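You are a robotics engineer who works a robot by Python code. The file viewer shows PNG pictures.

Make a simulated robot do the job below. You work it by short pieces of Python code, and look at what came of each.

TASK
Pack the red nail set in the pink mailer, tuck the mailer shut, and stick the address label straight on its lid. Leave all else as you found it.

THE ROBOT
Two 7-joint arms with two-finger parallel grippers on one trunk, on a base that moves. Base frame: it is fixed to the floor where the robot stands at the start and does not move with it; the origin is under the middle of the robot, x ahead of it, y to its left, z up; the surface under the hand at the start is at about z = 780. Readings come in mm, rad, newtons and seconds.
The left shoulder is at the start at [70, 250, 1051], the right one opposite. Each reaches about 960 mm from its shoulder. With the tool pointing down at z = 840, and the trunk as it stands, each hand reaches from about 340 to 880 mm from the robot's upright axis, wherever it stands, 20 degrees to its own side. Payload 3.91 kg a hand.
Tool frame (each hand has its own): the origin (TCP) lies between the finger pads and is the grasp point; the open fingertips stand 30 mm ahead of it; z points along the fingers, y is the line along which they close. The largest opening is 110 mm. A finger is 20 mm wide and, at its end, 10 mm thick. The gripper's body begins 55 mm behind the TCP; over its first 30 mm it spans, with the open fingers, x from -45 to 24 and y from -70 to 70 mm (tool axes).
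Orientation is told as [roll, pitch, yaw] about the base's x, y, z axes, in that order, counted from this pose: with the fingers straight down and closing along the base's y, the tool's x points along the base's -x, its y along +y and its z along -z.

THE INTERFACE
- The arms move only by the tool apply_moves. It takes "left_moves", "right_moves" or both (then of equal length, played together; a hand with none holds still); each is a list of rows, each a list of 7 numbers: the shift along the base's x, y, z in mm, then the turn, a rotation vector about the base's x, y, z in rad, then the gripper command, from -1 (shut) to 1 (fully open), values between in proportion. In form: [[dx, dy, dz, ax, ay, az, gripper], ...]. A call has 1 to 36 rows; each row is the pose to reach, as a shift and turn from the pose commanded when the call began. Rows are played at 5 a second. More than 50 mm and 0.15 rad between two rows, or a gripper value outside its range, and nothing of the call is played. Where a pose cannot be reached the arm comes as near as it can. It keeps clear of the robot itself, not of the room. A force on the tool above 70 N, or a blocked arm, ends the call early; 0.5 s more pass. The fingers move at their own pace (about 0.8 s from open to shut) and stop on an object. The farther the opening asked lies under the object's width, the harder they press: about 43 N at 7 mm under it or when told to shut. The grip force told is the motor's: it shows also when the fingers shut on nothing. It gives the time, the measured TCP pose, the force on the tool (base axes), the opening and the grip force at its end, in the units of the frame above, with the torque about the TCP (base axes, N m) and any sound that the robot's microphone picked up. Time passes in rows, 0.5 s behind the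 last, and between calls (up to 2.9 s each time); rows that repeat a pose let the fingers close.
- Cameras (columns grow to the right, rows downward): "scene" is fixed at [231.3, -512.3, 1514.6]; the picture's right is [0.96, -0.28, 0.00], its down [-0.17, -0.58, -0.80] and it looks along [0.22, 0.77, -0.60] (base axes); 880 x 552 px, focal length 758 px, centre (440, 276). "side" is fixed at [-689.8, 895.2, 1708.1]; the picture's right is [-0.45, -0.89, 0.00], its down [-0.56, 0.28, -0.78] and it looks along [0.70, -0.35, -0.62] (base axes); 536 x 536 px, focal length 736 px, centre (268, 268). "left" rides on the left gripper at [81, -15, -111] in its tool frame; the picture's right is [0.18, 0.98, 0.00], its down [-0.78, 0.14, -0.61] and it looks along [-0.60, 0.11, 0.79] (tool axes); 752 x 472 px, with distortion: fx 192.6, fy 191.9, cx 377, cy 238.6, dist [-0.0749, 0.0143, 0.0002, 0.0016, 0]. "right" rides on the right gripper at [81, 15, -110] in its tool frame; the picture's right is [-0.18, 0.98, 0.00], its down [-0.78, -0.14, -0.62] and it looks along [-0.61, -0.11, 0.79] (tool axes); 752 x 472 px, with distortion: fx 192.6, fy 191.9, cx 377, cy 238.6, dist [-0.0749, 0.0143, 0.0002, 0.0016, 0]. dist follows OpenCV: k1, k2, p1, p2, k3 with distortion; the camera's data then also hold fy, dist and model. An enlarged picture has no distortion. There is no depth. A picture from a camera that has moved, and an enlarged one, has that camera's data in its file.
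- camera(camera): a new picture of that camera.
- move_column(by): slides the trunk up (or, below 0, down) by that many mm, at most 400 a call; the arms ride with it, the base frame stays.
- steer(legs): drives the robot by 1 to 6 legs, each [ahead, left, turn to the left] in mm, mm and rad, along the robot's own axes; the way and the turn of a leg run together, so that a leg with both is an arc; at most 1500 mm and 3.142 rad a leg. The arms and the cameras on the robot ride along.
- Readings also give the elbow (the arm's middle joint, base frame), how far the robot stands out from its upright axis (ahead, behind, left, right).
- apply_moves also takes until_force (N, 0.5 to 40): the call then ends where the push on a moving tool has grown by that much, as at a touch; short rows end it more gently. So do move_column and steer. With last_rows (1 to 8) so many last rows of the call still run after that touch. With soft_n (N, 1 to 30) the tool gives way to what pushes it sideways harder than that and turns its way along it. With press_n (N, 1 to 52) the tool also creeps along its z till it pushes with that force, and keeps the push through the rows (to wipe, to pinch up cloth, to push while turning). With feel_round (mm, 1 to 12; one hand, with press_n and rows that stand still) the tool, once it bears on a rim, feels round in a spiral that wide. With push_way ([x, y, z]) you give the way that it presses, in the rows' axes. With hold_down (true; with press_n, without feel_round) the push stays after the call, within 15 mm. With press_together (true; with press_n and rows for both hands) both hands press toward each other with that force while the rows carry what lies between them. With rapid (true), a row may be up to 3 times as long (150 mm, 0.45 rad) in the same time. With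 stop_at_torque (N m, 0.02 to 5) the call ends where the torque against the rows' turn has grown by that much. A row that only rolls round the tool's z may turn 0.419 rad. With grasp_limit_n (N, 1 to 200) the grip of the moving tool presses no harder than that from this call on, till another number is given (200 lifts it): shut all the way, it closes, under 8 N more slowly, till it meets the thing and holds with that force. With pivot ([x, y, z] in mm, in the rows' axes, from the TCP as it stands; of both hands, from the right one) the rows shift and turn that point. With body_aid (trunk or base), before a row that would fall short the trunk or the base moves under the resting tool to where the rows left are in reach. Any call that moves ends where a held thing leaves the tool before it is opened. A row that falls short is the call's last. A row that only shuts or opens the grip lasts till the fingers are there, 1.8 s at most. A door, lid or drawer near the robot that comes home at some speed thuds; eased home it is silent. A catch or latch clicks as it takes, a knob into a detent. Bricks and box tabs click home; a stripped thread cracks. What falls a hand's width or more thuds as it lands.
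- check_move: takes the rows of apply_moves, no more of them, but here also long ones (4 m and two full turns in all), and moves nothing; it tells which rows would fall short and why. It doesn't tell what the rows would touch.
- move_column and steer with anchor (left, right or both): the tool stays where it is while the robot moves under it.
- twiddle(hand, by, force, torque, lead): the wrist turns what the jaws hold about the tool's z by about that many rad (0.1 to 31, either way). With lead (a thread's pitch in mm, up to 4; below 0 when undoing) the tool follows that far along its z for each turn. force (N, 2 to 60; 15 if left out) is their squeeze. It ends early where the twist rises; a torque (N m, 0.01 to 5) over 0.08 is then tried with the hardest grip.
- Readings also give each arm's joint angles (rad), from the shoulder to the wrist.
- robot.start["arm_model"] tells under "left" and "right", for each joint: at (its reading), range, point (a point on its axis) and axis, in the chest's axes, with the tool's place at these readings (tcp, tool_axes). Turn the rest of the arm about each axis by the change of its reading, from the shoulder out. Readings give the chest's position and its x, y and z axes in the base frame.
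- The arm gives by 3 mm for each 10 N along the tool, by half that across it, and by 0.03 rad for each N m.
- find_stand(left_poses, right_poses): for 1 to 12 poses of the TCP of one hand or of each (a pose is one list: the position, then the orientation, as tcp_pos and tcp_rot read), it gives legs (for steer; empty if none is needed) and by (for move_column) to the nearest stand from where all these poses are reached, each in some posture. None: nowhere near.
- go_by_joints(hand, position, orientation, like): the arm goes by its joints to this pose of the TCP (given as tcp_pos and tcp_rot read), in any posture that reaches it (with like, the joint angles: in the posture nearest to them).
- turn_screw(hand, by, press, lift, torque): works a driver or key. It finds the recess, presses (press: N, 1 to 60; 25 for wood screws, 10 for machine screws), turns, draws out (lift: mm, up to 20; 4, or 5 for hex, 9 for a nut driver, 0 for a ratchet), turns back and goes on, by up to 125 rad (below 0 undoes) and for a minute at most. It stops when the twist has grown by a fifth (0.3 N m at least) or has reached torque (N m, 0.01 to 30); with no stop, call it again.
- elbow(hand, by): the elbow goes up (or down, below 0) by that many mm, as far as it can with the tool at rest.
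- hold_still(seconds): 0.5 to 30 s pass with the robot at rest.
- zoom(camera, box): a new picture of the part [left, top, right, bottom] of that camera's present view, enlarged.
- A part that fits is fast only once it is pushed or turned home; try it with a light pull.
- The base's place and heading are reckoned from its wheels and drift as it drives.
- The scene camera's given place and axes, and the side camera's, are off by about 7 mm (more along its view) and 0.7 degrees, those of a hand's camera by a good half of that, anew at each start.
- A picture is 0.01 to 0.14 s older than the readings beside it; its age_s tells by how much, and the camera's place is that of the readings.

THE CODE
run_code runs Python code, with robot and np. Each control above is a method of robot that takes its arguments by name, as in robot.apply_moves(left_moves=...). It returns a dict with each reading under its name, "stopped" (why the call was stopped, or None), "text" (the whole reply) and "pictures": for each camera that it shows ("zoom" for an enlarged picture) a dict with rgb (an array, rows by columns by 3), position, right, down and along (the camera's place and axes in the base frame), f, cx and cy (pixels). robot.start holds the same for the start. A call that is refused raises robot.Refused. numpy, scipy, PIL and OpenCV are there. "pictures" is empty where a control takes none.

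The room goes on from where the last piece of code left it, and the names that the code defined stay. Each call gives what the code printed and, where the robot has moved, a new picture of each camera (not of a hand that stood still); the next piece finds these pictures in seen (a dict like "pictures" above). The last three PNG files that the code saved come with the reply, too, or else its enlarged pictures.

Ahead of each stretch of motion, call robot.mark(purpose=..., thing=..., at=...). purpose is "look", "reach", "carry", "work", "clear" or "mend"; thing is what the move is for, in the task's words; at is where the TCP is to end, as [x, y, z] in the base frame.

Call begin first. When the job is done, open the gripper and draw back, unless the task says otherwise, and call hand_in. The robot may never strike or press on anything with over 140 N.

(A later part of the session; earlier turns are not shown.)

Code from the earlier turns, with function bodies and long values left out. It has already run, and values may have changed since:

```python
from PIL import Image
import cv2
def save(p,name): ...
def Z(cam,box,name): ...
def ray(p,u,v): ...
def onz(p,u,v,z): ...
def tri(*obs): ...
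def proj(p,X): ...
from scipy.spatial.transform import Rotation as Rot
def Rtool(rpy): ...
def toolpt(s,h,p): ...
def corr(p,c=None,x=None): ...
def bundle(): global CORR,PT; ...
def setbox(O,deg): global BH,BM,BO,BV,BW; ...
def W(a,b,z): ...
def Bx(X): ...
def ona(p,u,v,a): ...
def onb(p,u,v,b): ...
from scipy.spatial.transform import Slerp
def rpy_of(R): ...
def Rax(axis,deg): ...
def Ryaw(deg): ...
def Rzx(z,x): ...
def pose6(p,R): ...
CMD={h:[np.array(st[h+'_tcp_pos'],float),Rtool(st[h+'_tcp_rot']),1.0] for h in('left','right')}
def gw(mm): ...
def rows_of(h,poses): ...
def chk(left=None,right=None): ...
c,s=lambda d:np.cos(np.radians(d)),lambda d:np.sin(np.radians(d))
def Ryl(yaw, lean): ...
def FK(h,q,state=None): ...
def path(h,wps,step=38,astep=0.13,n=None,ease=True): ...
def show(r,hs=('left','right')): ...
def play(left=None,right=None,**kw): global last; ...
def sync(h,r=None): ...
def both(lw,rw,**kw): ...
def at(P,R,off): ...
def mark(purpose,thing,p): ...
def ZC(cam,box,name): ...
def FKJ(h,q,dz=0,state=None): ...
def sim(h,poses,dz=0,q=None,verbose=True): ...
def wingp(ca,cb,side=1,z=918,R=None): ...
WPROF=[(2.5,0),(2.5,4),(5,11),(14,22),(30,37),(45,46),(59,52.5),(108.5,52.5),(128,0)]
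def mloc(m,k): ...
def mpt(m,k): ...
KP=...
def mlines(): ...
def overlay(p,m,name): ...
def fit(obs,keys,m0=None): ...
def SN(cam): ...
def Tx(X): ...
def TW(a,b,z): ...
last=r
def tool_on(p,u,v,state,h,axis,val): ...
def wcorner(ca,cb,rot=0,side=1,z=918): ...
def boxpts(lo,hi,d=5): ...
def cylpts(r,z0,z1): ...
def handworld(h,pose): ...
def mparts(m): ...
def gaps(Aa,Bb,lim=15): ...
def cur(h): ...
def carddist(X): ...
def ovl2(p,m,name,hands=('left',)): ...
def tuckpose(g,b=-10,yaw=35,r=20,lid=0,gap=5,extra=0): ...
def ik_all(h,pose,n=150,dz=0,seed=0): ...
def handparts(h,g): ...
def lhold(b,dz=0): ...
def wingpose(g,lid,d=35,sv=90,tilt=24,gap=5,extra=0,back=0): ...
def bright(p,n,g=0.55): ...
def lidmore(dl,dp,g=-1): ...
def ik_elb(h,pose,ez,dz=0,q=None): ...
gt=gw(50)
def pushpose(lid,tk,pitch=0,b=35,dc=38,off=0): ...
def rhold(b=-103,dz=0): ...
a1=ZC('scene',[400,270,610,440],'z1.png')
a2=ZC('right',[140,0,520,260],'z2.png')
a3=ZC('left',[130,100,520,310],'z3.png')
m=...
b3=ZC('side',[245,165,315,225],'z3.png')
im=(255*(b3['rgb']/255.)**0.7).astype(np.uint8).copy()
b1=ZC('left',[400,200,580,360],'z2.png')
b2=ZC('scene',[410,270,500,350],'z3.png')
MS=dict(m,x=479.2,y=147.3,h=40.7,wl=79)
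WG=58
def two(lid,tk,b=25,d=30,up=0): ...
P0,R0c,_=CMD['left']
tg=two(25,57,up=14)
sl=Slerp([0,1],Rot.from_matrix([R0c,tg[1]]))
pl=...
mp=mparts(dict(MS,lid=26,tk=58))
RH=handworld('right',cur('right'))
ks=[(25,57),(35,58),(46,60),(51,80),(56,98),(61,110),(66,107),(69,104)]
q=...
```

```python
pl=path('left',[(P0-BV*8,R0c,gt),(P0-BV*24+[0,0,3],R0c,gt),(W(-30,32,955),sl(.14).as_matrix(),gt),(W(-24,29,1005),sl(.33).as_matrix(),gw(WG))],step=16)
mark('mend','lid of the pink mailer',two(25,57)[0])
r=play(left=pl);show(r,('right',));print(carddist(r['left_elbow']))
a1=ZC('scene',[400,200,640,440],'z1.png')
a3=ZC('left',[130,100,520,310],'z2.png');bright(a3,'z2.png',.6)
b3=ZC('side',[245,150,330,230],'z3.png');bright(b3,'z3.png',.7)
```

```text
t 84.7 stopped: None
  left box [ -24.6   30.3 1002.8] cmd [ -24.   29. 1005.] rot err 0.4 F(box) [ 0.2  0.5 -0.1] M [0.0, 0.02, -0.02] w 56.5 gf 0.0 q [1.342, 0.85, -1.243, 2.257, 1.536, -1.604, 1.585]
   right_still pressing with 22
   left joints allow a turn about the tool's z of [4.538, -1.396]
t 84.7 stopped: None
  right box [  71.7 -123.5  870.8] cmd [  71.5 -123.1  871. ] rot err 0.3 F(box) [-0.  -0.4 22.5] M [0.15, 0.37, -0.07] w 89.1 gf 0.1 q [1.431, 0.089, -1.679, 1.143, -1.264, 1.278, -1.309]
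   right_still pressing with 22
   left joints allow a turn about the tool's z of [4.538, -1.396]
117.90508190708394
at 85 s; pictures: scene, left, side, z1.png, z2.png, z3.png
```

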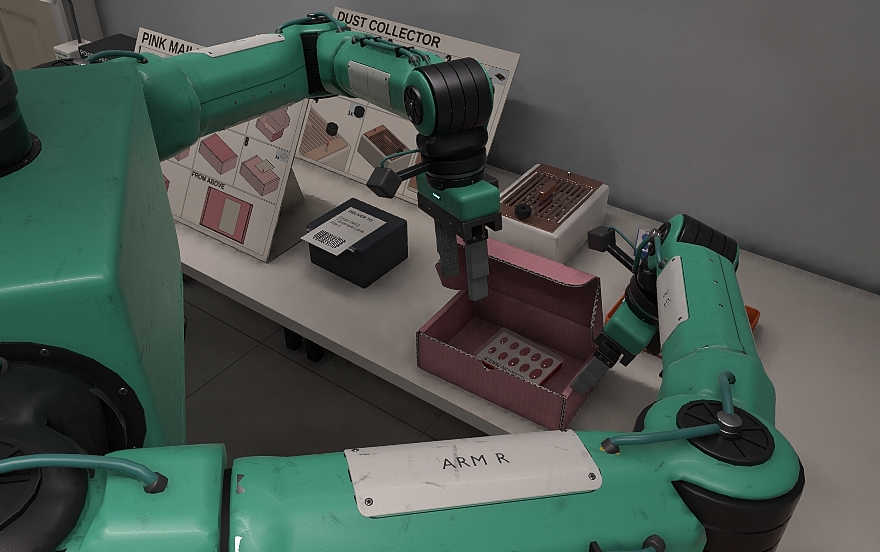

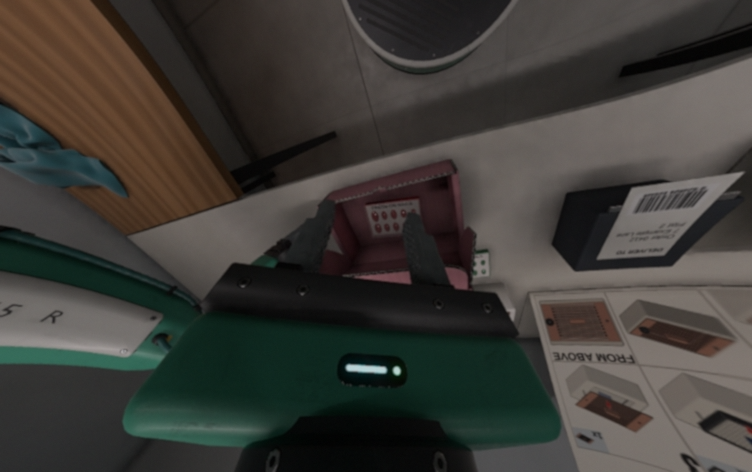

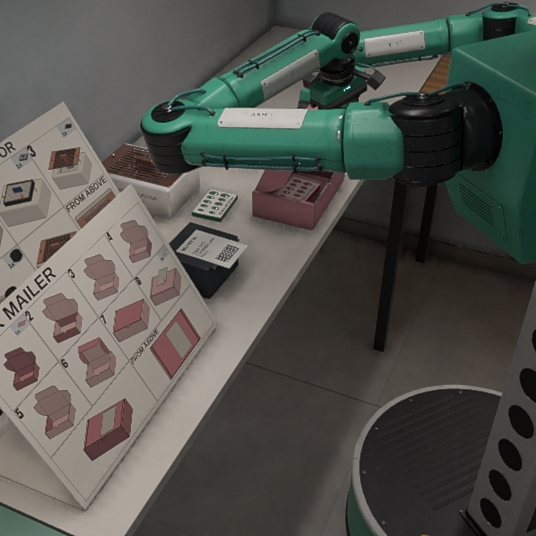

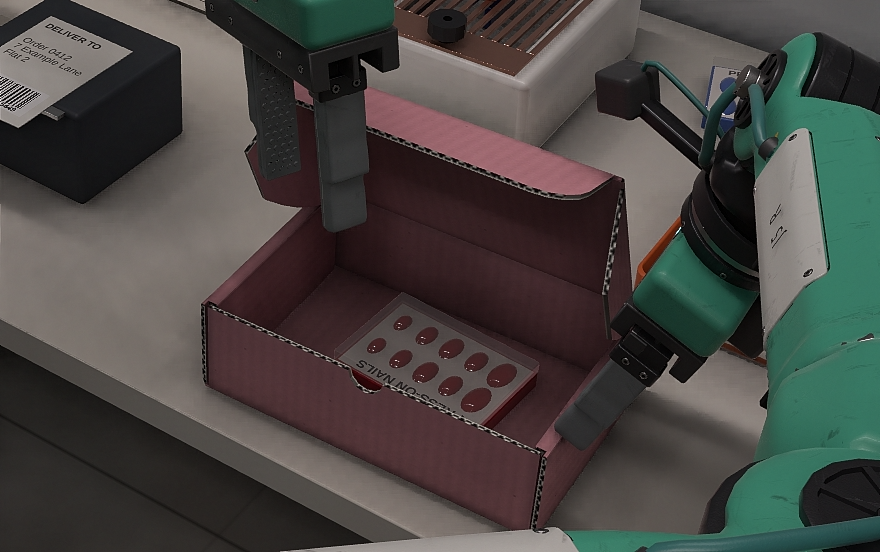

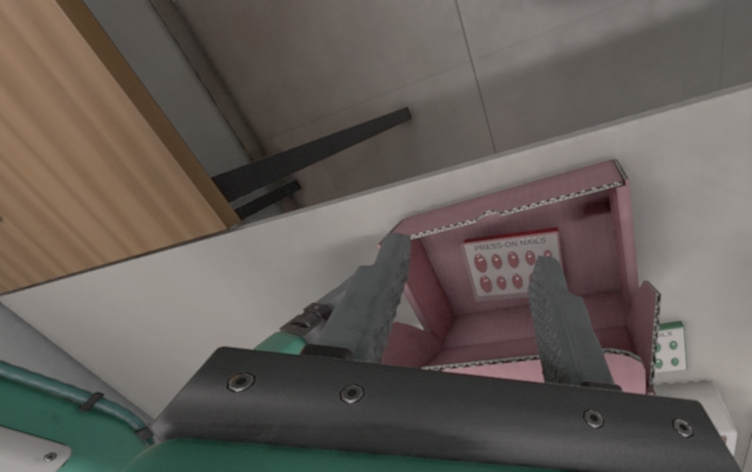

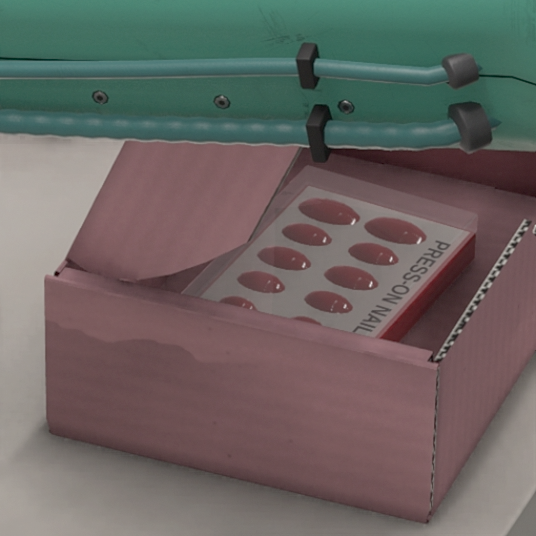

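```python
m=fit([(a1,201,303,'FL'),(a1,205,385,'FLb'),(a1,546,452,'FR'),(a1,623,178,'lidR'),(a1,604,292,'wRt'),(a1,608,336,'wRb'),(a1,380,133,['tL','tR']),(a1,530,188,['tL','tR']),(a1,246,151,'wLt'),(a1,264,199,'wLb'),
 (a3,630,181,'FL'),(a3,618,159,'FLb'),(a3,659,294,'wLt'),(a3,646,281,'wLb'),(a3,450,366,['tL','tR']),(a3,530,357,['tL','tR'])],['x','y','h','lid','wl','wr','tk'],dict(MS,tk=50))
b1=ZC('scene',[425,250,495,315],'z1.png');bright(b1,'z1.png',.55)
b2=ZC('left',[425,205,500,285],'z2.png');bright(b2,'z2.png',.55)
b3=ZC('side',[248,170,293,205],'z3.png');bright(b3,'z3.png',.7)
```

```text
{'x': 479.3, 'y': 148.9, 'h': 41.2, 'lid': 24.0, 'wl': 77.6, 'wr': 77.3, 'tk': 49.1} [1.  0.5 1.2 1.8 0.3 0.8 0.4 0.4 1.4 1.  0.5 0.7 0.5 0.9 0.5 0.4]
at 85 s; pictures: z1.png, z2.png, z3.png
```

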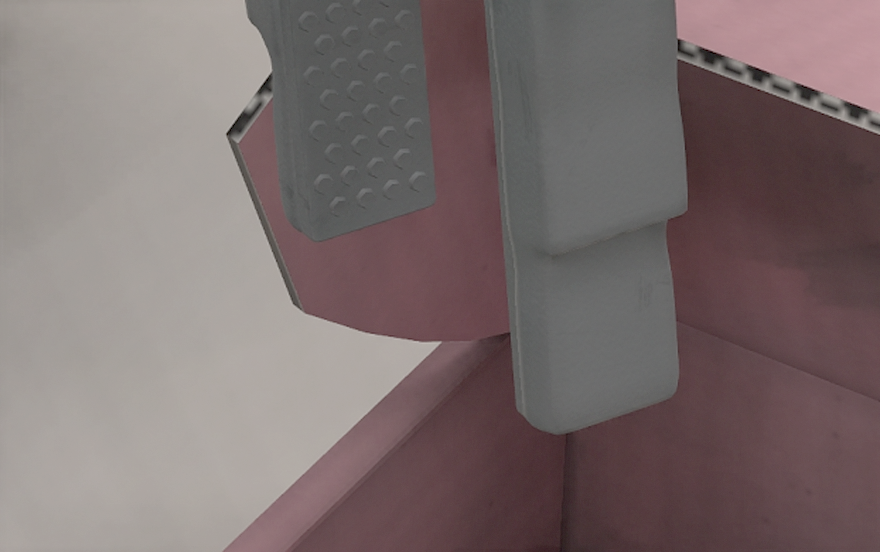

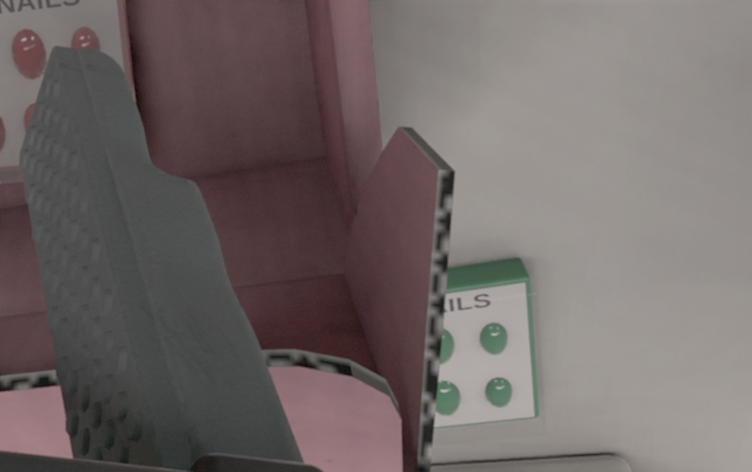

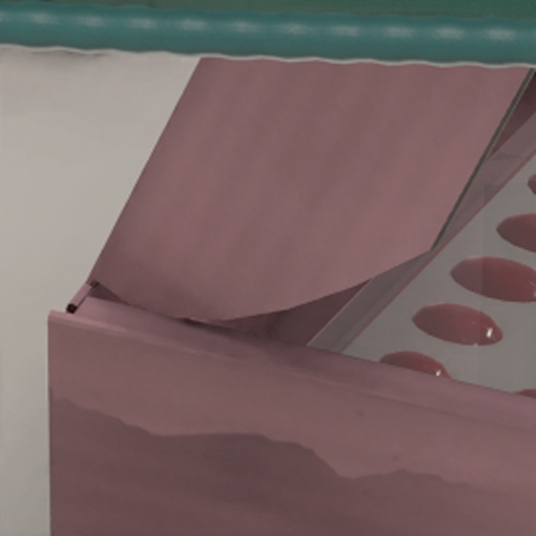

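```python
MS=dict(m,y=148.0,h=41.0);setbox((MS['x'],MS['y']),MS['h']);sync('left')
P0,R0c,_=CMD['left'];tg=two(24,50,up=14);sl=Slerp([0,1],Rot.from_matrix([R0c,tg[1]]))
pl=path('left',[(W(-12,28,1034),sl(.2).as_matrix(),gw(WG)),(W(55,25,1038),sl(.68).as_matrix(),gw(WG)),(W(96,25,1018),sl(.93).as_matrix(),gw(WG)),tg,two(24,50,up=2)],step=22)
mp=mparts(MS)
print([gaps(handworld('left',pz),mp,12)[:1] for pz in pl])
mark('reach','lid of the pink mailer',two(24,50)[0])
r=play(left=pl);print(carddist(r['left_elbow']))
mark('work','lid of the pink mailer',two(46,58)[0])
r=play(left=[two(l,52) for l in (25.5,27,28.5,30,31.5)],until_force=8);show(r,('right',))
a1=ZC('scene',[400,200,640,440],'z1.png')
a3=ZC('left',[180,0,570,280],'z2.png');bright(a3,'z2.png',.6)
a2=ZC('right',[260,120,500,280],'z3.png');bright(a2,'z3.png',.7)
```

```text
[[], [], [], [(9.8, 'f+', 'tuck')], [(11.6, 'f+', 'tuck')], [], [], [], [], [], [(11.9, 'f-', 'tuck')], [(3.3, 'f-', 'tuck')]]
t 87.6 stopped: None
  left box [ 97.6  22.9 981. ] cmd [ 97.9  25.  981.7] rot err 0.7 F(box) [ 0.3 -0.3 -0.1] M [0.01, -0.01, 0.0] w 56.5 gf 0.0 q [1.157, 0.815, -1.08, 1.6, 2.032, -1.812, 0.003]
   right_still pressing with 22
   left joints allow a turn about the tool's z of [2.967, -3.142]
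103.54808737551937
t 89.3 stopped: stopped in row 5 (left hand): the force on the tool changed by as much as was asked; the commanded pose now lies on the row's line, as far along as the tool got
  left box [ 83.4  23.7 977.5] cmd [ 83.4  23.7 977.5] rot err 0.0 F(box) [ 0.2 -1.2  1.4] M [-0.05, 0.0, 0.07] w 56.8 gf 0.7 q [1.164, 0.833, -1.094, 1.702, 1.937, -1.77, 0.058]
   right_still pressing with 22
   left joints allow a turn about the tool's z of [2.967, -2.967]
   stopped in row 5 (left hand) the force on the tool changed by as much as was asked; the commanded pose now lies on the row's line, as far along as the tool got
t 89.3 stopped: stopped in row 5 (left hand): the force on the tool changed by as much as was asked; the commanded pose now lies on the row's line, as far along as the tool got
  right box [  69.7 -122.8  871.2] cmd [  70.3 -123.9  871. ] rot err 0.4 F(box) [ 1.  -0.6 19.9] M [0.06, 0.45, 0.12] w 89.1 gf 0.1 q [1.429, 0.087, -1.681, 1.14, -1.264, 1.281, -1.314]
   right_still pressing with 22
   left joints allow a turn about the tool's z of [2.967, -2.967]
   stopped in row 5 (left hand) the force on the tool changed by as much as was asked; the commanded pose now lies on the row's line, as far along as the tool got
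at 89 s; pictures: scene, left, side, z1.png, z2.png, z3.png
```

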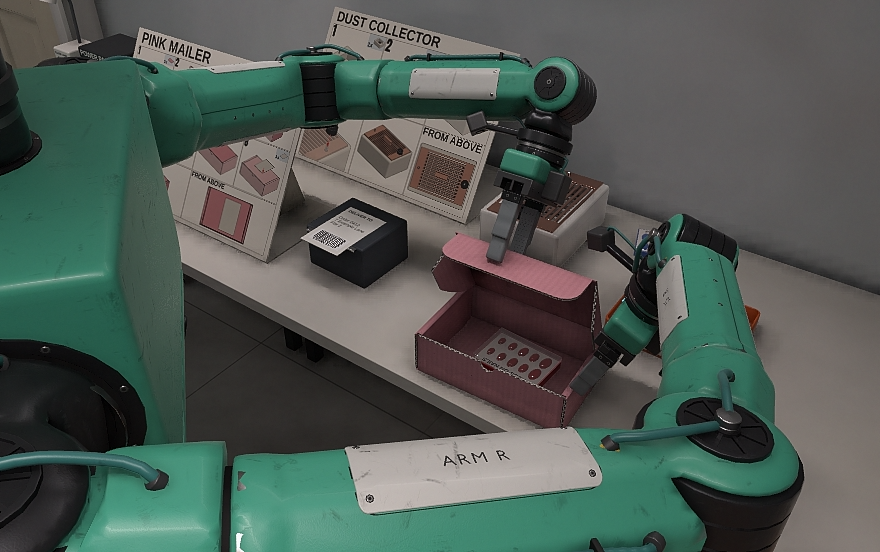

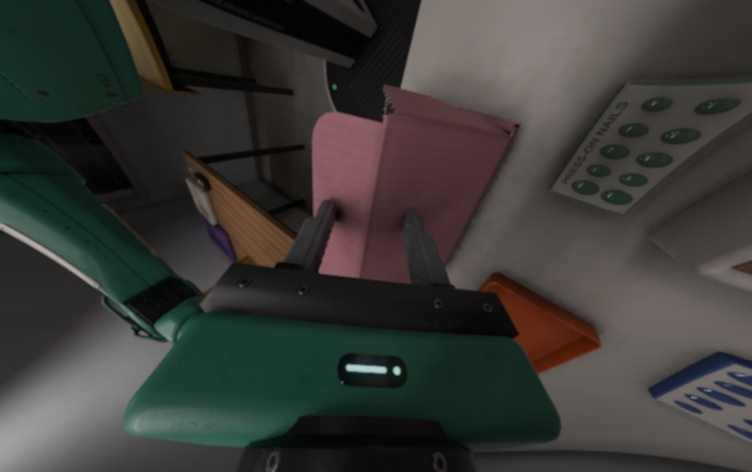

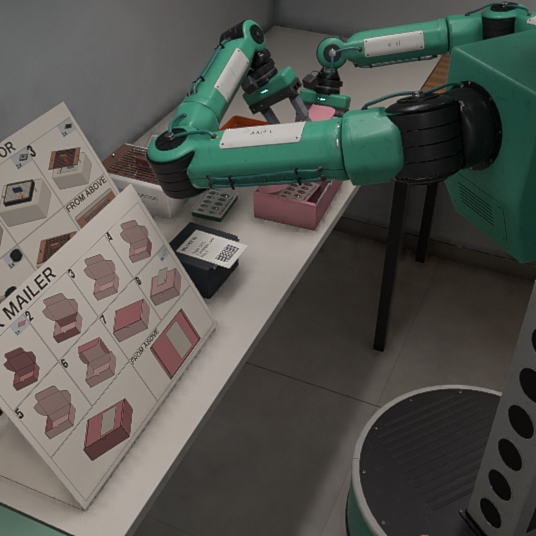

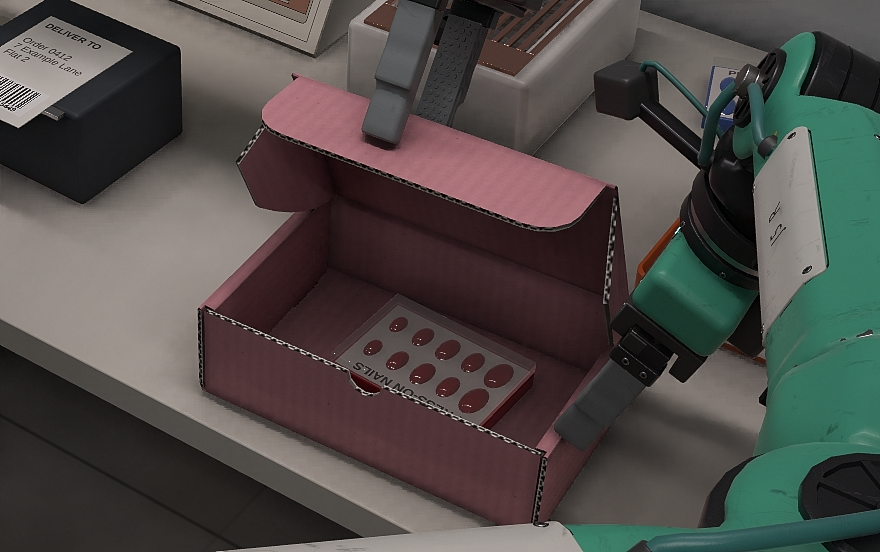

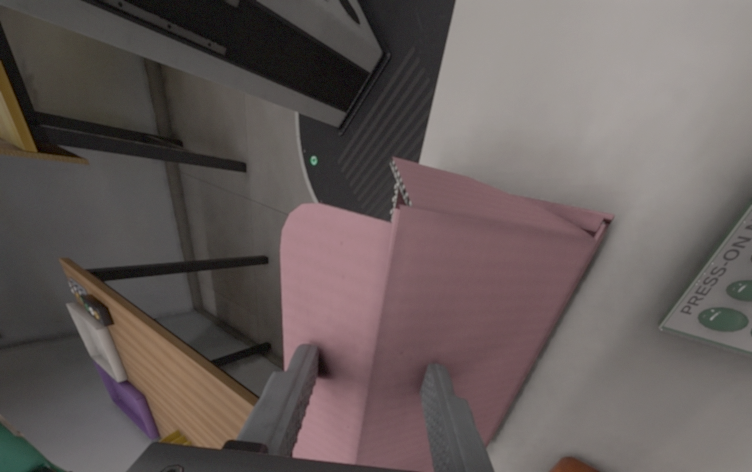

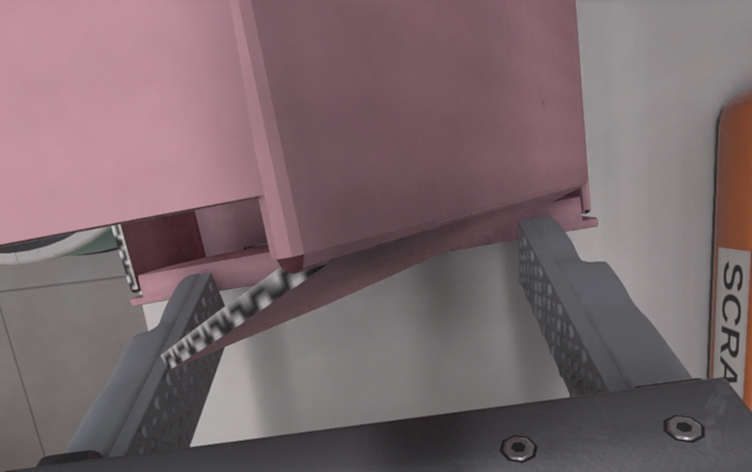

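```python
m=fit([(a1,198,308,'FL'),(a1,203,390,'FLb'),(a1,547,453,'FR'),(a1,617,186,'lidR'),(a1,293,74,'lidL'),(a1,605,302,'wRt'),(a1,612,343,'wRb'),(a1,330,155,['tL','tR']),(a1,500,217,['tL','tR']),(a1,237,163,'wLt'),(a1,256,205,'wLb'),
 (a3,614,216,'BL'),(a3,392,159,'wLt'),(a3,398,207,'lidL'),(a2,290,264,'lidR'),(a2,167,361,'wRt'),(a2,598,225,'BR'),(a2,132,305,'FR')],['x','y','h','lid','wl','wr','tk'],dict(MS,tk=52))
print(gaps(handworld('left',cur('left')),mparts(m),8),gaps(handworld('right',cur('right')),mparts(m),10))
b2=ZC('right',[385,165,470,220],'z1.png');bright(b2,'z1.png',.6)
b1=ZC('left',[440,90,530,150],'z2.png');bright(b1,'z2.png',.55)
b3=ZC('scene',[440,262,495,307],'z3.png');bright(b3,'z3.png',.5)
```

```text
{'x': 476.8, 'y': 143.6, 'h': 42.2, 'lid': 25.5, 'wl': 75.2, 'wr': 75.0, 'tk': 62.1} [2.4 1.9 3.7 1.1 0.9 0.5 0.6 0.  0.  0.5 1.  1.1 3.2 2.3 0.9 1.1 1.4 0.7]
[(0.7, 'f+', 'lid'), (2.0, 'f-', 'tuck')] [(0.6, 'f+', 'wr'), (0.6, 'f-', 'wallR'), (1.4, 'f+', 'wallR')]
at 89 s; pictures: z1.png, z2.png, z3.png
```

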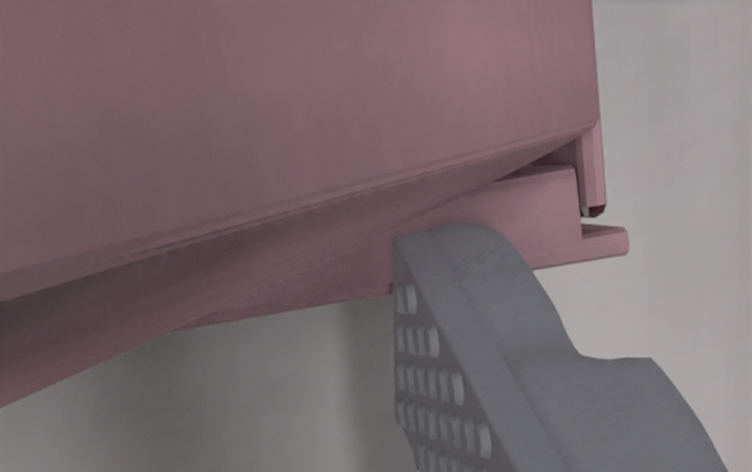

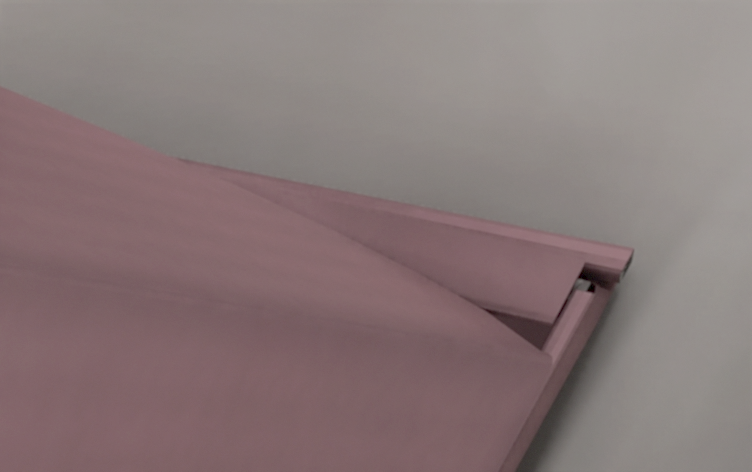

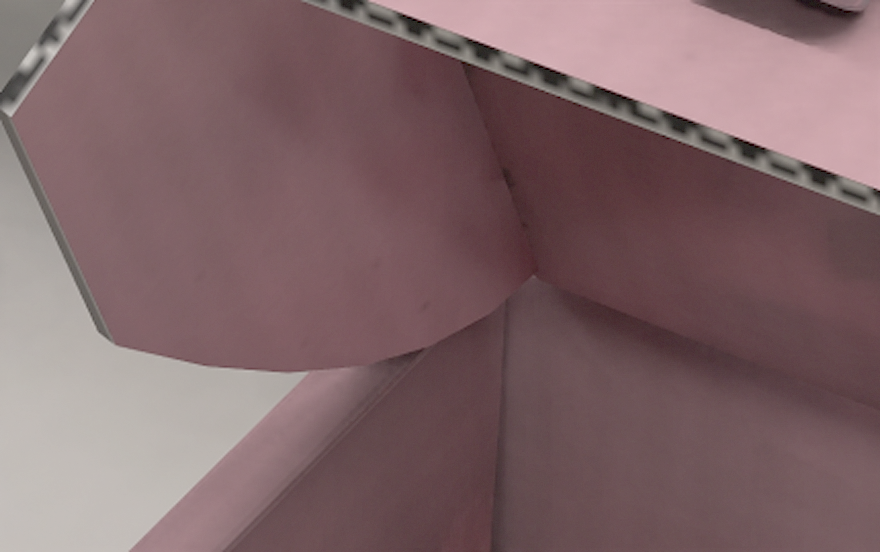

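```python
MS=dict(m);setbox((MS['x'],MS['y']),MS['h']);sync('left')
print('scene',Bx(onz(a1,203,390,780)),Bx(onz(a1,198,308,845)),Bx(onz(a1,547,453,845)),'Lcam',Bx(onz(a3,614,216,845)),Bx(onz(a3,398,207,966.5)),'Rcam',Bx(onz(a2,598,225,845)),Bx(onz(a2,132,305,845)),Bx(onz(a2,290,264,966.5)))
print('R finger edge',[Bx(toolpt(last,'right',[9,y,30])) for y in(-50,50)],'lid edge at hinge R',Bx(onz(b2,597,125,847)),'wall inner',Bx(onz(b2,572,168,845)),'finger',Bx(onz(b2,396,238,847)))
print('lid edge at hinge L',Bx(onz(b1,552,362,847)),'wall inner',Bx(onz(b1,552,322,845)),'outer',Bx(onz(b1,633,250,845)))
def corner(lid,bw=99.5,tw=58,al=45,sB=90,up=0,op=58):
    phi=al-(90-lid);R=Rzx([s(phi),0,-c(phi)],[0,1,0])@Rax([0,0,1],tw)
    e=BM@[-s(lid),0,c(lid)];nl=BM@[c(lid),0,s(lid)]
    cb=[R@[x,op/2+y,30] for x in(-9,9) for y in(0,8)];Bc=min(cb,key=lambda v:v@nl)
    ca=min([R@[x,-op/2,30] for x in(-9,9)],key=lambda v:v@BW)
    P=W(138.3,0,844.5)+sB*e+1.4*nl-Bc;P=P+BW*(bw-(P+ca-BO)@BW)
    return (P-up*R[:,2],R,gw(op))
def lidco(X,lid): v=Bx(X)-[138.3,0,844.5];return np.array([v@[-s(lid),0,c(lid)],v@[-c(lid),0,-s(lid)],v[1]])
for tw,al in((50,45),(58,50),(50,52)):
    pz=corner(25.5,tw=tw,al=al);print(tw,al,Bx(pz[0]),'A',[lidco(pz[0]+pz[1]@[x,-29,30],25.5) for x in(-9,9)],'B',[lidco(pz[0]+pz[1]@[x,29,30],25.5) for x in(-9,9)])
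    print('   ',gaps(handworld('left',pz),mparts(dict(MS,wl=90,tk=50)),10))
print(Tx(last['left_elbow']))
```

```text
scene [  2.4 108.9 780. ] [  1.4 110.6 845. ] [   3.4 -107.   845. ] Lcam [139.7 107.8 845. ] [ 78.2  95.8 966.5] Rcam [ 140.3 -109.9  845. ] [  -0.1 -108.8  845. ] [ 79.5 -96.7 966.5]
R finger edge [array([  22.2, -102. ,  847.1]), array([ 122.2, -103.4,  846.9])] lid edge at hinge R [137.7 -97.9 847. ] wall inner [ 135.8 -101.4  845. ] finger [ 118.6 -104.7  847. ]
lid edge at hinge L [137.7  95.7 847. ] wall inner [135.4  99.7 845. ] outer [139.7 108.4 845. ]
50 45 [ 99.8  83.1 958.5] A [array([116.4,  25. ,  99.5]), array([106.6,  15.2, 111.1])] B [array([90. , -1.4, 55.1]), array([ 80.2, -11.2,  66.6])]
    [(0.6, 'f-', 'wl'), (1.6, 'f+', 'lid'), (5.0, 'f-', 'lid'), (6.4, 'f-', 'tuck')]
58 50 [100.8  79.7 957.3] A [array([109.8,  22.1,  99.5]), array([ 99.9,  10.5, 109. ])] B [array([90. , -1.4, 50.3]), array([ 80.2, -13.1,  59.9])]
    [(0.7, 'f-', 'wl'), (1.4, 'f+', 'lid'), (2.7, 'f-', 'lid'), (6.6, 'f-', 'tuck')]
50 52 [ 95.8  83.1 958.2] A [array([113. ,  28. ,  99.5]), array([104.5,  17.1, 111.1])] B [array([90. , -1.4, 55.1]), array([ 81.5, -12.3,  66.6])]
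    [(1.3, 'f-', 'wl'), (1.5, 'f+', 'lid'), (6.5, 'f-', 'tuck'), (7.6, 'f-', 'lid')]
[ 113.4  376.1 1067.7]
at 89 s; pictures: none, as the robot has not moved
```

```python
CK=dict(tw=56,al=47,sB=88)
P0,R0c,_=CMD['left'];tg=corner(24.5,bw=113,up=6,**CK);sl=Slerp([0,1],Rot.from_matrix([R0c,tg[1]]))
def mkpl(): return path('left',[(P0+BM@[10,6,11],sl(.08).as_matrix(),gw(WG)),(W(101,68,984),sl(.55).as_matrix(),gw(WG)),corner(24.5,bw=113,up=16,**CK),tg,corner(24.5,bw=98.5,up=1,**CK)],step=14)
pl=mkpl()
mp=mparts(dict(MS,lid=24,tk=49,wl=75))
for pz in pl: print(Bx(pz[0]),gaps(handworld('left',pz),mp,10))
chk(pl+[corner(l,bw=98,**CK) for l in(35,45,55)])
q=None
for pz in pl[3::4]+[corner(l,bw=98,**CK) for l in(25,35,45,55)]:
    q=sim('left',[pz],q=q,verbose=False);print('card %.0f'%carddist(FKJ('left',q)[2][3]),end=' ')
for l in(45,50,55,60): print(l,gaps(handworld('left',corner(l,bw=98,**CK)),mparts(dict(MS,lid=l,wl=90,tk=50)),14))
```

```text
[ 94.3  25.8 983.9] [(0.3, 'f-', 'tuck'), (6.4, 'f+', 'lid')]
[ 99.1  31.6 988.5] [(4.0, 'f-', 'tuck')]
[ 99.8  40.5 987.9] [(2.4, 'f-', 'tuck')]
[100.1  51.3 986.7] [(0.9, 'f-', 'tuck')]
[100.5  61.9 985.1] [(0.5, 'f-', 'tuck')]
[101.4  70.7 983.4] [(0.6, 'f-', 'tuck'), (9.4, 'f-', 'lid')]
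[103.9  79.8 981.3] [(1.1, 'f-', 'tuck'), (8.2, 'f-', 'lid'), (8.8, 'f-', 'wl')]
[106.9  88.1 978.4] [(9.5, 'f-', 'wl')]
[109.1  93.3 974.1] [(9.5, 'f-', 'wl')]
[107.2  94.  964.8] [(6.3, 'f+', 'lid'), (9.1, 'f-', 'wl')]
[104.9  87.5 958.2] [(1.6, 'f+', 'lid'), (1.7, 'f-', 'wl'), (9.1, 'f-', 'lid')]
[104.6  79.5 957.3] [(0.6, 'f-', 'wl'), (1.1, 'f+', 'lid'), (1.5, 'f-', 'lid'), (5.6, 'f-', 'tuck')]
every row is in reach
card 95 card 97 card 94 card 95 card 96 card 96 card 95 45 [(0.5, 'f-', 'lid'), (0.8, 'f-', 'wl'), (1.6, 'f+', 'lid'), (4.9, 'f-', 'tuck')]
50 [(0.5, 'f-', 'lid'), (0.8, 'f-', 'wl'), (1.6, 'f+', 'lid'), (4.9, 'f-', 'tuck')]
55 [(0.5, 'f-', 'lid'), (0.8, 'f-', 'wl'), (1.7, 'f+', 'lid'), (4.9, 'f-', 'tuck')]
60 [(0.5, 'f-', 'lid'), (0.8, 'f-', 'wl'), (1.7, 'f+', 'lid'), (4.9, 'f-', 'tuck')]
at 89 s; pictures: scene, side
```

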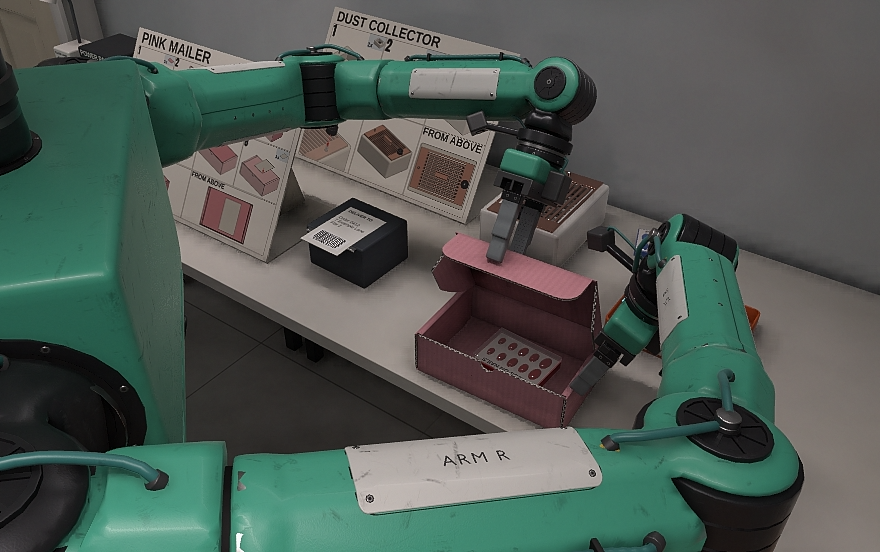

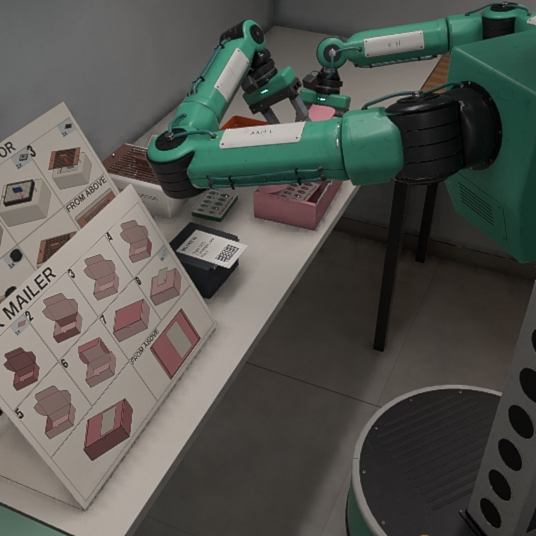

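```python
mark('mend','left wing of the pink mailer',corner(24.5,bw=98.5,**CK)[0])
r=robot.elbow(hand='left',by=60);last=r;print(Tx(r['left_elbow']),carddist(r['left_elbow']))
sync('left');P0,R0c,_=CMD['left'];sl=Slerp([0,1],Rot.from_matrix([R0c,tg[1]]))
pl=path('left',[(P0+BM@[10,8,17],sl(.1).as_matrix(),gw(WG)),(W(103,70,996),sl(.58).as_matrix(),gw(WG)),corner(24,bw=115,up=20,**CK),corner(24,bw=113,up=8,**CK),corner(24.5,bw=99.5,up=2,**CK)],step=14)
r=play(left=pl);show(r,('right',));print(carddist(r['left_elbow']))
a1=ZC('scene',[400,200,640,440],'z1.png')
a3=ZC('left',[180,40,570,320],'z2.png');bright(a3,'z2.png',.6)
b2=ZC('right',[285,150,475,260],'z3.png');bright(b2,'z3.png',.7)
```

```text
[ 121.6  387.5 1124.7] 119.1530132479814
t 92.8 stopped: None
  left box [106.4  83.6 960.1] cmd [104.9  80.5 958.3] rot err 0.8 F(box) [1.1 7.  3.7] M [0.08, 0.21, -0.21] w 57.2 gf 2.6 q [1.326, 1.025, -1.339, 1.906, 1.78, -1.632, -0.941]
   right_still pressing with 22
   left joints allow a turn about the tool's z of [2.094, -4.014]
t 92.8 stopped: None
  right box [  72.  -123.3  871.1] cmd [  72.6 -123.7  871. ] rot err 0.6 F(box) [-1.  -4.6 21.5] M [-0.07, 0.51, -0.08] w 89.2 gf 0.3 q [1.429, 0.087, -1.682, 1.136, -1.262, 1.283, -1.311]
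   right_still pressing with 22
   left joints allow a turn about the tool's z of [2.094, -4.014]
111.81817268437204
at 93 s; pictures: scene, left, side, z1.png, z2.png, z3.png
```

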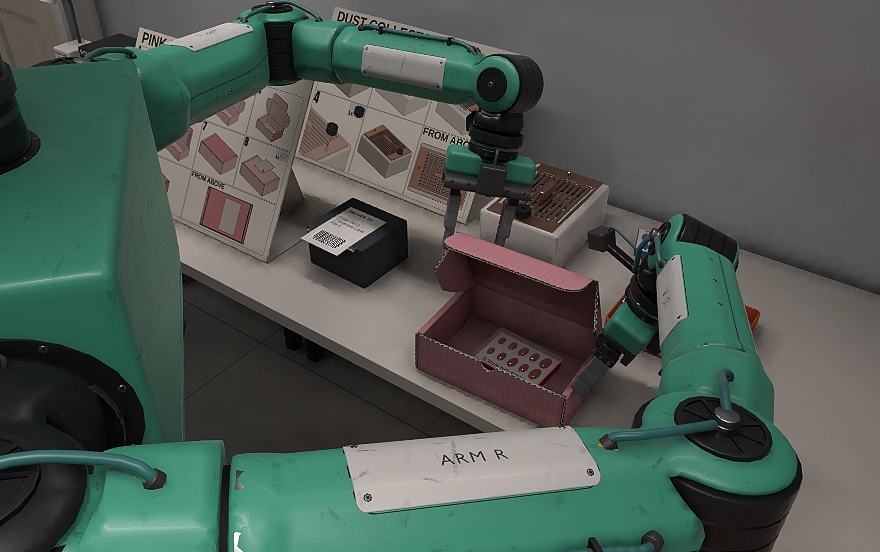

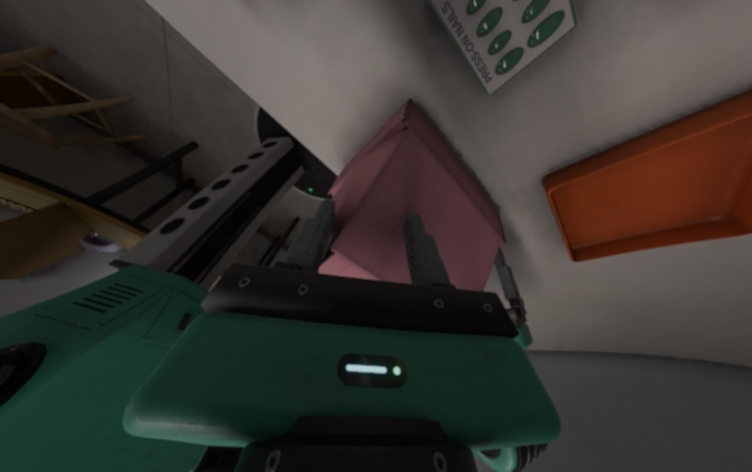

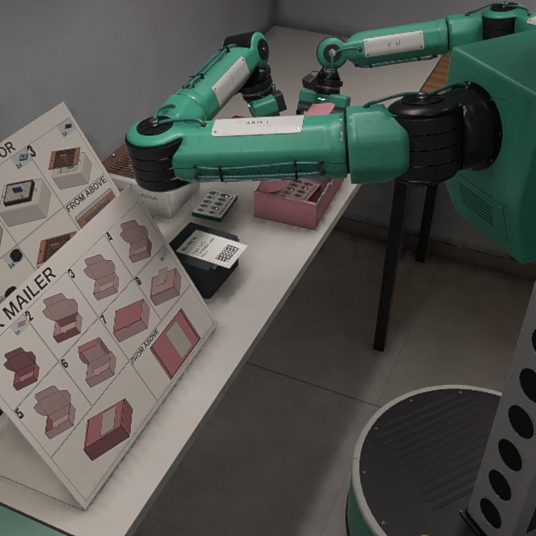

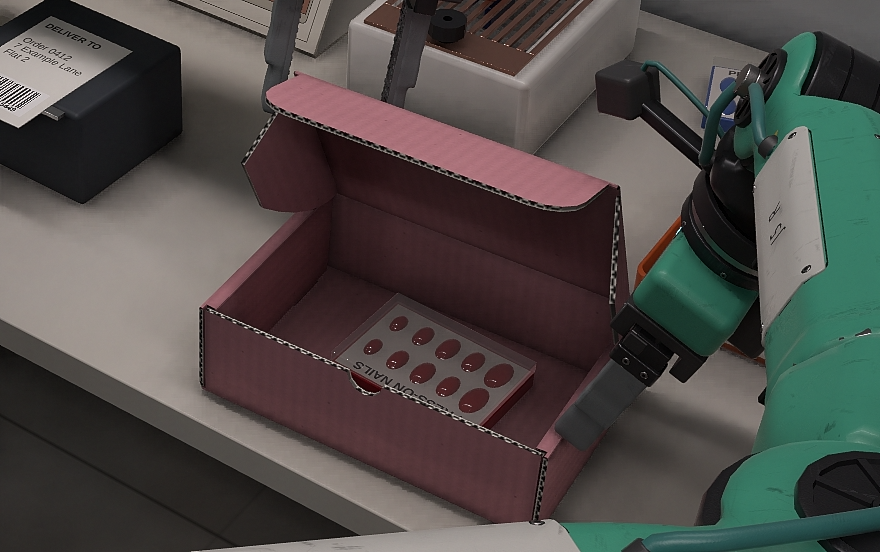

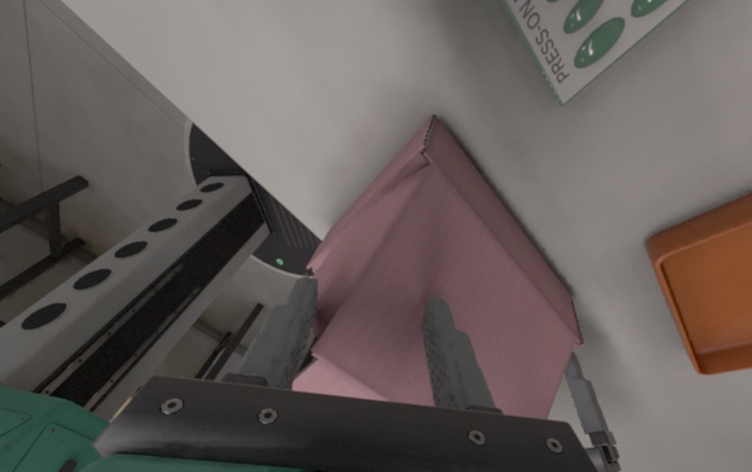

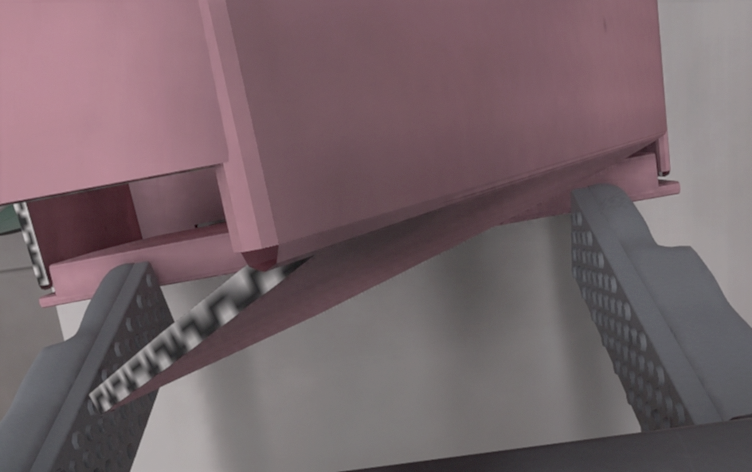

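```python
m=fit([(a1,198,307,'FL'),(a1,203,388,'FLb'),(a1,548,454,'FR'),(a1,620,186,'lidR'),(a1,295,72,'lidL'),(a1,612,303,'wRt'),(a1,330,132,['tL','tR']),(a1,500,194,['tL','tR']),(a1,242,165,'wLt'),(a1,261,207,'wLb'),
 (a3,434,116,'BLb'),(a3,312,355,'lidL'),(a3,581,343,'BR'),(b2,263,260,'lidR'),(b2,96,404,'wRt'),(b2,680,193,'BR'),(b2,40,307,'FR')],['x','y','h','lid','wl','wr','tk'],dict(MS,tk=49))
for k in('FL','BL','BR','lidL','lidR','wLt','wRt'):print(k,Bx(mpt(m,KP[k])))
w=last['left_grip_width']/2
print('A',[lidco(toolpt(last,'left',[x,-w,z]),m['lid']) for x,z in((-10,30),(-10,15),(-10,0),(8,30))],'B',[lidco(toolpt(last,'left',[x,w,30]),m['lid']) for x in(-10,8)])
b1=ZC('left',[280,150,440,290],'z1.png');bright(b1,'z1.png',.55)
b3=ZC('scene',[420,215,500,305],'z2.png');bright(b3,'z2.png',.6)
b4=ZC('right',[400,170,465,215],'z3.png');bright(b4,'z3.png',.7)
```

```text
{'x': 476.7, 'y': 143.1, 'h': 42.1, 'lid': 24.8, 'wl': 78.1, 'wr': 71.9, 'tk': 51.0} [3.2 3.1 3.7 1.5 1.1 0.8 0.2 0.2 0.5 0.3 3.1 4.5 2.8 1.1 0.4 2.4 0.4]
FL [ -0.2 108.7 843.7]
BL [139.5 108.5 843.7]
BR [ 139.1 -109.5  843.7]
lidL [ 81.3  96.2 966.5]
lidR [ 81.  -97.  966.5]
wLt [ 45.9 108.7 920.9]
wRt [  46.8 -115.   921.5]
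A [array([113.2,  18.4, 102.2]), array([124.1,   8.1, 102. ]), array([135. ,  -2.1, 101.9]), array([103. ,   7.4, 112.2])] B [array([91.1, -4.2, 54.5]), array([ 80.9, -15.2,  64.5])]
at 93 s; pictures: z1.png, z2.png, z3.png
```

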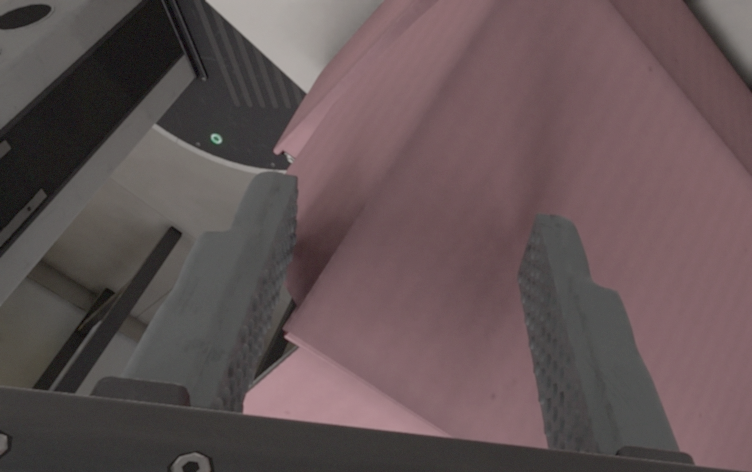

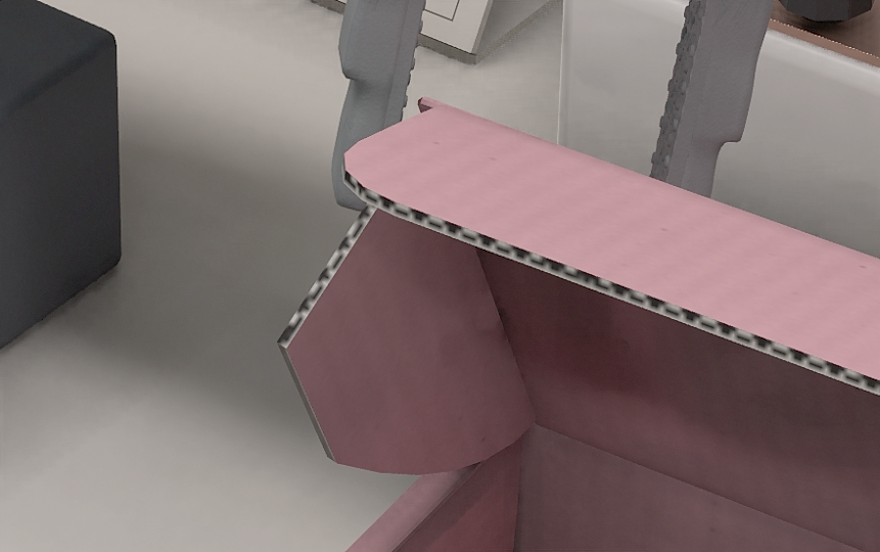

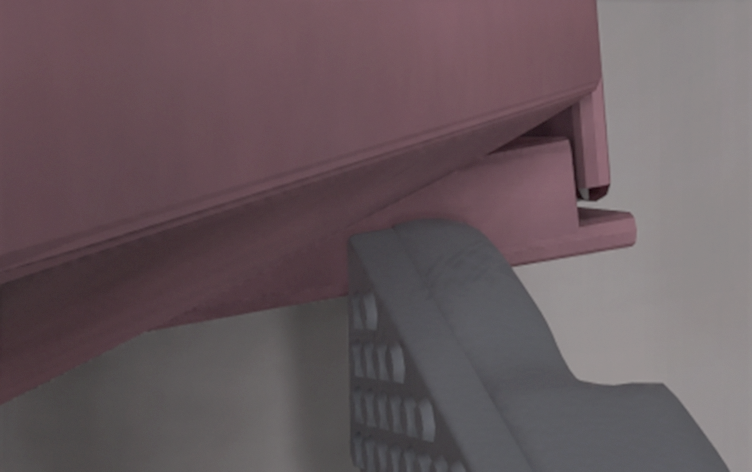

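```python
mark('mend','left wing of the pink mailer',corner(23,bw=96.5,up=2,**CK)[0])
r=play(left=[corner(23.2,bw=99.5,up=2,**CK),corner(22.5,bw=98,up=2,**CK),corner(22.5,bw=96.5,up=2,**CK)]);show(r,('right',))
sync('right');P0,R0c,_=CMD['right']
R1=Rax([0,0,1],0.8)@R0c
mark('mend','right wing of the pink mailer',P0+BW*4.5)
r=play(right=[(P0+BW*4.5*f+[0,0,1.8*f+2],R1,gw(90-38*f)) for f in(.25,.5,.75,1,1)],press_n=12,push_way=[0,0,-1],hold_down=True);show(r,('left',))
print('R finger edge',[Bx(toolpt(last,'right',[9,y,30])) for y in(-31,31)])
a1=ZC('scene',[400,200,640,440],'z1.png')
a3=ZC('left',[180,40,570,320],'z2.png');bright(a3,'z2.png',.6)
b2=ZC('right',[285,150,475,260],'z3.png');bright(b2,'z3.png',.7)
```

```text
t 93.7 stopped: None
  left box [109.8  78.3 958.7] cmd [108.9  77.5 959.4] rot err 0.7 F(box) [0.4 6.  2.8] M [0.0, 0.09, -0.13] w 57.2 gf 2.6 q [1.335, 1.018, -1.356, 1.873, 1.812, -1.62, -0.963]
   right_still pressing with 22
   left joints allow a turn about the tool's z of [1.92, -4.014]
t 93.7 stopped: None
  right box [  71.2 -124.8  871.4] cmd [  72.6 -123.7  871. ] rot err 0.6 F(box) [ 0.6 -2.9 22.6] M [-0.03, 0.51, -0.08] w 89.2 gf 0.4 q [1.428, 0.086, -1.682, 1.134, -1.264, 1.281, -1.312]
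   right_still pressing with 22
   left joints allow a turn about the tool's z of [1.92, -4.014]
t 94.9 stopped: None
  right box [  72.8 -123.2  871.8] cmd [  72.8 -123.2  871.8] rot err 0.0 F(box) [ 1.9 -7.3  9.9] M [-0.03, -0.02, -0.13] w 52.3 gf 0.6 q [1.433, 0.087, -1.686, 1.152, -1.274, 1.276, -1.304]
   right_still pressing with 12
   right joints allow a turn about the tool's z of [4.712, -1.571]
t 94.9 stopped: None
  left box [111.4  78.3 958.4] cmd [108.9  77.5 959.4] rot err 0.6 F(box) [-0.5  4.4  0.3] M [0.0, 0.05, -0.12] w 56.9 gf 2.5 q [1.335, 1.018, -1.356, 1.874, 1.812, -1.62, -0.963]
   right_still pressing with 12
   right joints allow a turn about the tool's z of [4.712, -1.571]
R finger edge [array([  42.1, -103.3,  847.1]), array([ 104.1, -104.1,  847.4])]
at 95 s; pictures: scene, right, left, side, z1.png, z2.png, z3.png
```

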